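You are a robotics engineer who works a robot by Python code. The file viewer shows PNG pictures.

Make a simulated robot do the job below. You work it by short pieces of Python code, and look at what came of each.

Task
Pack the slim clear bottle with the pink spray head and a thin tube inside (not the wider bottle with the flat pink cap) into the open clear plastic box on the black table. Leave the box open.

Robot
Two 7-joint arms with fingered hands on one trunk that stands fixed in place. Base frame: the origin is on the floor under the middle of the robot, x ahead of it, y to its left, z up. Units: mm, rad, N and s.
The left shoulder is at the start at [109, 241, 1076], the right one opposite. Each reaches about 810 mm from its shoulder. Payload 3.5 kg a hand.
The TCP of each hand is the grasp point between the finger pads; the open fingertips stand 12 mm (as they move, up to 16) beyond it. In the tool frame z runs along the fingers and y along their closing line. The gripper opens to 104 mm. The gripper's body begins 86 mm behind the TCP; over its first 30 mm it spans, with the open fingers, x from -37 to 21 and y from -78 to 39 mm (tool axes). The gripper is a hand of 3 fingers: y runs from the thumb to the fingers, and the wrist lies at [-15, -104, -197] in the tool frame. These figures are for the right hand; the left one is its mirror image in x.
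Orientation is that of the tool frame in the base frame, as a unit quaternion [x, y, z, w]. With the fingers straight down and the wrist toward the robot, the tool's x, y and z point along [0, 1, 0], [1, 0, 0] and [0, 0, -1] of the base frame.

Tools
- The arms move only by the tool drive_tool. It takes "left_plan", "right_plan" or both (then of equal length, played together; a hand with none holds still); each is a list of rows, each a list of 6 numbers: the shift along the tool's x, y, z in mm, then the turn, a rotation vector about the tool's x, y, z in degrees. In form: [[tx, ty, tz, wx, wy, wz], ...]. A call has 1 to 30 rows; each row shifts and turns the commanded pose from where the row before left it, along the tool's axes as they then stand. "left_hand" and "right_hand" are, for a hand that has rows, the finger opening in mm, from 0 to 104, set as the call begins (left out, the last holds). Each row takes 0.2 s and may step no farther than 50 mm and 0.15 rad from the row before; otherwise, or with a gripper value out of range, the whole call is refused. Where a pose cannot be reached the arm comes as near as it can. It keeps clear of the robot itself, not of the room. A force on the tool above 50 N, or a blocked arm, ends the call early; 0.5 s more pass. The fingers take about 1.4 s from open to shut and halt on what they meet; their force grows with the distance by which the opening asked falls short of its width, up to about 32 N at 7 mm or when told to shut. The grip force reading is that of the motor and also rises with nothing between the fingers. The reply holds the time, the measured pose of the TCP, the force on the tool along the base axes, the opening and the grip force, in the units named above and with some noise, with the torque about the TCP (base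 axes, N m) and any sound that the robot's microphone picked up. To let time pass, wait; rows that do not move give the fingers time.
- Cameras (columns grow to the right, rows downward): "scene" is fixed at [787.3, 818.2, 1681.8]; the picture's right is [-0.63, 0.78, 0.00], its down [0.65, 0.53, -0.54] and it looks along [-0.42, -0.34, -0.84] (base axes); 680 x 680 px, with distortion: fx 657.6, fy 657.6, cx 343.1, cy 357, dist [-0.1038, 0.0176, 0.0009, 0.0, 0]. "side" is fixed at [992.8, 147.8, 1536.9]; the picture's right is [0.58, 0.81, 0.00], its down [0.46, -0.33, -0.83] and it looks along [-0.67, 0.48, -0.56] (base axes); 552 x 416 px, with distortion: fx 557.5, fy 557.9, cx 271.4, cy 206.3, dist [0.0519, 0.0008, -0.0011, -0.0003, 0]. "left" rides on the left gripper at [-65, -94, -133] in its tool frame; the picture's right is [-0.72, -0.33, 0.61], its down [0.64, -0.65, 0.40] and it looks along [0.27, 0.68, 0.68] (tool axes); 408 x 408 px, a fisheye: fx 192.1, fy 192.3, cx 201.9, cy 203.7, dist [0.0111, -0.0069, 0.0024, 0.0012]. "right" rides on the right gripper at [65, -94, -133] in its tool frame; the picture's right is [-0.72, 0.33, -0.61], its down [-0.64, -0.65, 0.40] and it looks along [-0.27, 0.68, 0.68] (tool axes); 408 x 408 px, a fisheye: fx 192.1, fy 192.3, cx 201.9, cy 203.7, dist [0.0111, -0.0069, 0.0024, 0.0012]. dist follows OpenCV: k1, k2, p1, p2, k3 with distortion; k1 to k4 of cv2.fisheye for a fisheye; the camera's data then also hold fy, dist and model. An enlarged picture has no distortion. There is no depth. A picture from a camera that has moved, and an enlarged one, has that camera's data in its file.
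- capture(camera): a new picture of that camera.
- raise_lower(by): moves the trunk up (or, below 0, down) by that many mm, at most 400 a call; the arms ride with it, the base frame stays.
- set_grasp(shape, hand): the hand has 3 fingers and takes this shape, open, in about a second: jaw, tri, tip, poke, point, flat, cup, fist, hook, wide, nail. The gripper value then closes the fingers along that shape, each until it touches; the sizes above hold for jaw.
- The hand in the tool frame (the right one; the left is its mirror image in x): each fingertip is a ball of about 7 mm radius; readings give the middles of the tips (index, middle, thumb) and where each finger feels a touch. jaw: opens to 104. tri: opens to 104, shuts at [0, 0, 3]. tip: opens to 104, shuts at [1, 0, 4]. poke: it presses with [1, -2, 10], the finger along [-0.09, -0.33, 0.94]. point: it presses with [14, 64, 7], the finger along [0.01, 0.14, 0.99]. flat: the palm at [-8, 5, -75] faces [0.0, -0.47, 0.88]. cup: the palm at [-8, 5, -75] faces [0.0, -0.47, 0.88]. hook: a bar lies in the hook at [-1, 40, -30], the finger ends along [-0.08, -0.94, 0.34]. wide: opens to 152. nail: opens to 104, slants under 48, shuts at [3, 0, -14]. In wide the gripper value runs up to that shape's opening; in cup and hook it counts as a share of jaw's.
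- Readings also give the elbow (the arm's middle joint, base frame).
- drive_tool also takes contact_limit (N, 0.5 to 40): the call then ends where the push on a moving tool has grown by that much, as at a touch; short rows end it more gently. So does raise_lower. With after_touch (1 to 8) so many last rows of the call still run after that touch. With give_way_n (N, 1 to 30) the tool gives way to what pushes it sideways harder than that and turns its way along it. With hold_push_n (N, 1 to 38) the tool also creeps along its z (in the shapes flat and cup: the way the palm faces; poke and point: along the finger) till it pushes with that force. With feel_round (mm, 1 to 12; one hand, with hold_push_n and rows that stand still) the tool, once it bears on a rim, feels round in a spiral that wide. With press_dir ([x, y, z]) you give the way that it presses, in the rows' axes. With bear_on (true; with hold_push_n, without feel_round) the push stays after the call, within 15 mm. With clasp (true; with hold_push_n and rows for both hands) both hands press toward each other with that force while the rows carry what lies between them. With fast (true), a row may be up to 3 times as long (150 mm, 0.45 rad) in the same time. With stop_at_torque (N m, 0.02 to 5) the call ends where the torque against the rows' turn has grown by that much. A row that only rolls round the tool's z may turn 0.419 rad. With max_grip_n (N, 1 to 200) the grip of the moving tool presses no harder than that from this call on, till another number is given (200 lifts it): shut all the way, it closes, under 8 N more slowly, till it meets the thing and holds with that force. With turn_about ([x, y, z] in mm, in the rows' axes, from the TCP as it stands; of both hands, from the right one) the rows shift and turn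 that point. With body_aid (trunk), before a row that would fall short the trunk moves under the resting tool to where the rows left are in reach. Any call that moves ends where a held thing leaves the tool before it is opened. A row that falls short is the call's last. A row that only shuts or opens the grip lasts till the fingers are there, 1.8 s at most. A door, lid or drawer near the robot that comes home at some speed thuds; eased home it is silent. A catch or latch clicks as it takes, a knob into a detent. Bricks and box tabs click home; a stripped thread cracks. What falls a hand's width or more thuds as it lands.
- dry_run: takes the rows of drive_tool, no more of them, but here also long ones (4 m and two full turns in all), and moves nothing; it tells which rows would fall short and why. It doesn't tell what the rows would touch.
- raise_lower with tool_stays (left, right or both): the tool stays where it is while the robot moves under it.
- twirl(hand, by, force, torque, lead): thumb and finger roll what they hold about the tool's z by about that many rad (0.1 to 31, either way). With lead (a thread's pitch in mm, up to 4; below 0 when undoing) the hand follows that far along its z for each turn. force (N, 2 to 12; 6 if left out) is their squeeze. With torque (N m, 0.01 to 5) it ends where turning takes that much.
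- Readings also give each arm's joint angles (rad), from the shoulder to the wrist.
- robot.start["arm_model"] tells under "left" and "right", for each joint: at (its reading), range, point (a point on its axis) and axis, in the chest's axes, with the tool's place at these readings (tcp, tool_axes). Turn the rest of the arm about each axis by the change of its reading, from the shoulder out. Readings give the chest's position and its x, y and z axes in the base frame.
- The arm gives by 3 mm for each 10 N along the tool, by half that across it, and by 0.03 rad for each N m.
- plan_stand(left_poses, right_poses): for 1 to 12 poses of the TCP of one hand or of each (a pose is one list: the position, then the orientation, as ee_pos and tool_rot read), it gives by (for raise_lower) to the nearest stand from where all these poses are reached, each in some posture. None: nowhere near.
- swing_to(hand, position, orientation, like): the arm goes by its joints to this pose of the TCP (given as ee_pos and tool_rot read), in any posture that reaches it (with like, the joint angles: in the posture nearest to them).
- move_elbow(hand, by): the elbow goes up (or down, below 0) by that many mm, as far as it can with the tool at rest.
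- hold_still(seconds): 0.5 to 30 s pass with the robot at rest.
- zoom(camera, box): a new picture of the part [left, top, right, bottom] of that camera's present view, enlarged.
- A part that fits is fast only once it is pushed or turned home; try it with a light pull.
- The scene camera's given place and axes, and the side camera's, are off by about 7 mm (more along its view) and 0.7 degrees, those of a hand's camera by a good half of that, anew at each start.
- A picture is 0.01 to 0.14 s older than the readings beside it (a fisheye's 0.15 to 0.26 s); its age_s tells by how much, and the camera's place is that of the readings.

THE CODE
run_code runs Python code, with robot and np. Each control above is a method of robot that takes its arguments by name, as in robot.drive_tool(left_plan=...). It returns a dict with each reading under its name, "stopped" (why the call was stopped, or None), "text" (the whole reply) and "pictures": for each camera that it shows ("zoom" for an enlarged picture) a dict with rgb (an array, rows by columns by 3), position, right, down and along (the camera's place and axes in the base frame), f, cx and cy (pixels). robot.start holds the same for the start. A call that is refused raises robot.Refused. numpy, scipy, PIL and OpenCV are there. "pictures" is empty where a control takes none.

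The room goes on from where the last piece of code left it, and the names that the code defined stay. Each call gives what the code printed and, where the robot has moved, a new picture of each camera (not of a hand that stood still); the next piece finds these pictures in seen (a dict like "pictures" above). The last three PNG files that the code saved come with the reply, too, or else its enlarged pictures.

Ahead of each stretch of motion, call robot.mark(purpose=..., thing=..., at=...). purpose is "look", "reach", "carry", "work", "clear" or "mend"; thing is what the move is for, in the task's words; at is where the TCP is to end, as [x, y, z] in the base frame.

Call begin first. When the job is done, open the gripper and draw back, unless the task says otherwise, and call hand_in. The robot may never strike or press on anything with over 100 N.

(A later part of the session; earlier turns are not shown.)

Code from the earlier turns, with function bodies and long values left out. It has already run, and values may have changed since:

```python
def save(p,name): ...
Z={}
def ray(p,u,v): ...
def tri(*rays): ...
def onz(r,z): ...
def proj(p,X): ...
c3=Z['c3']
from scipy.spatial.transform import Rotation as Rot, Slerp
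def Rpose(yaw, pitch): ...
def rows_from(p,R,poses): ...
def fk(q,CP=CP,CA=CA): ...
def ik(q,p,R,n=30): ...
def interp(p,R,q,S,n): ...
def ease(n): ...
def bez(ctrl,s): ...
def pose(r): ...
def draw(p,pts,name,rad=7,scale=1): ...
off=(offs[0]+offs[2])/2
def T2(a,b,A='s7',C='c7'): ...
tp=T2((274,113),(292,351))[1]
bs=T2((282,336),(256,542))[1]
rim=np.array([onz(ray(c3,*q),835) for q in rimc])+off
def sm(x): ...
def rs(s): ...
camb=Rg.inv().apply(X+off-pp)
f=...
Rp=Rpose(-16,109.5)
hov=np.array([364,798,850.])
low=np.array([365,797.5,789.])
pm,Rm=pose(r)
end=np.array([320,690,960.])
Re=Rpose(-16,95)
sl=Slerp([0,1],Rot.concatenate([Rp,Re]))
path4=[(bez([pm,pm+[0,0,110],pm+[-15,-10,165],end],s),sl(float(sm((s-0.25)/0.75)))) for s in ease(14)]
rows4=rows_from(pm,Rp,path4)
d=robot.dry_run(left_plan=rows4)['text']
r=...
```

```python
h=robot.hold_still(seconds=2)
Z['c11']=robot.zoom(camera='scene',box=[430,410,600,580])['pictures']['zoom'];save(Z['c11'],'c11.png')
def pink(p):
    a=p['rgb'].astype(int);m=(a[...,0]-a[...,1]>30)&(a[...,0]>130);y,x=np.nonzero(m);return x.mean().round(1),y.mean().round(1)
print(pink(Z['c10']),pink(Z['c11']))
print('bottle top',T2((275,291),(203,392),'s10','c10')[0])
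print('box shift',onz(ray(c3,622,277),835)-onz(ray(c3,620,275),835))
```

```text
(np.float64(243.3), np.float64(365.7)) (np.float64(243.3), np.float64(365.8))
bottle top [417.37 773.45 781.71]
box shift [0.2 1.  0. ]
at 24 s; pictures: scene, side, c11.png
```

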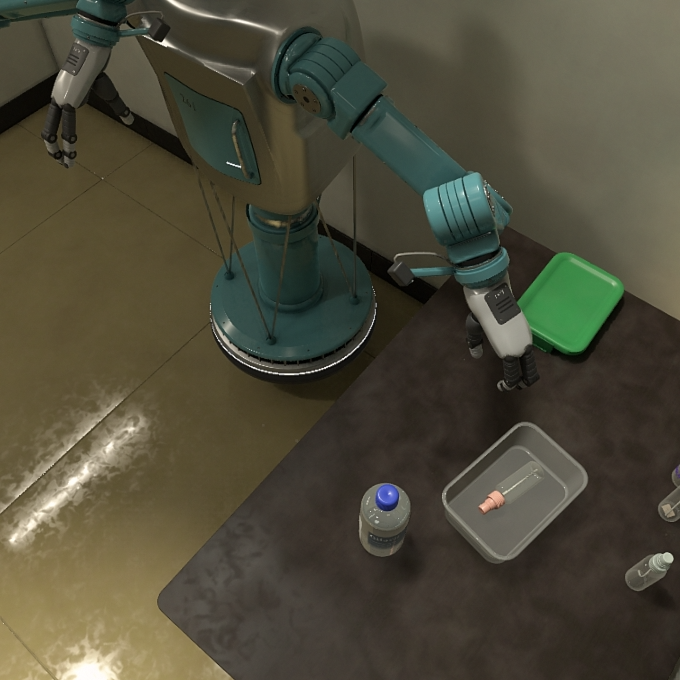

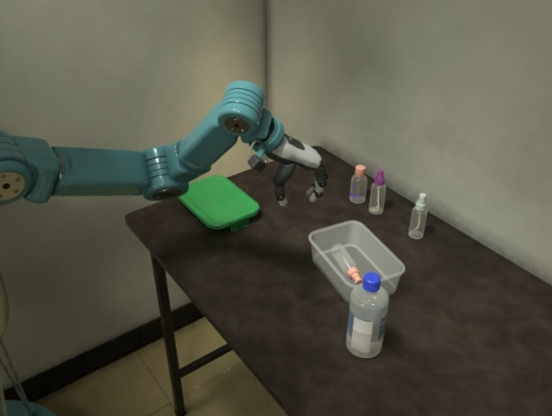

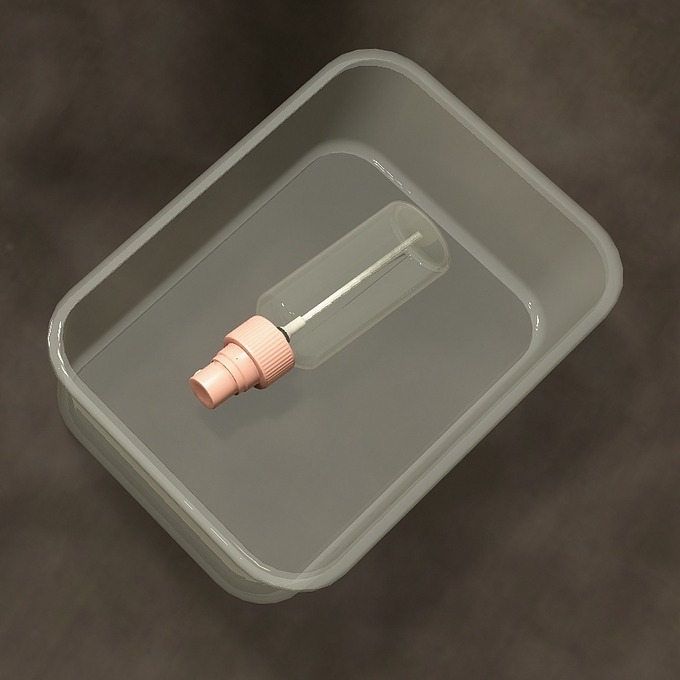

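Request:
hand_in()

```text
Handed in.
```

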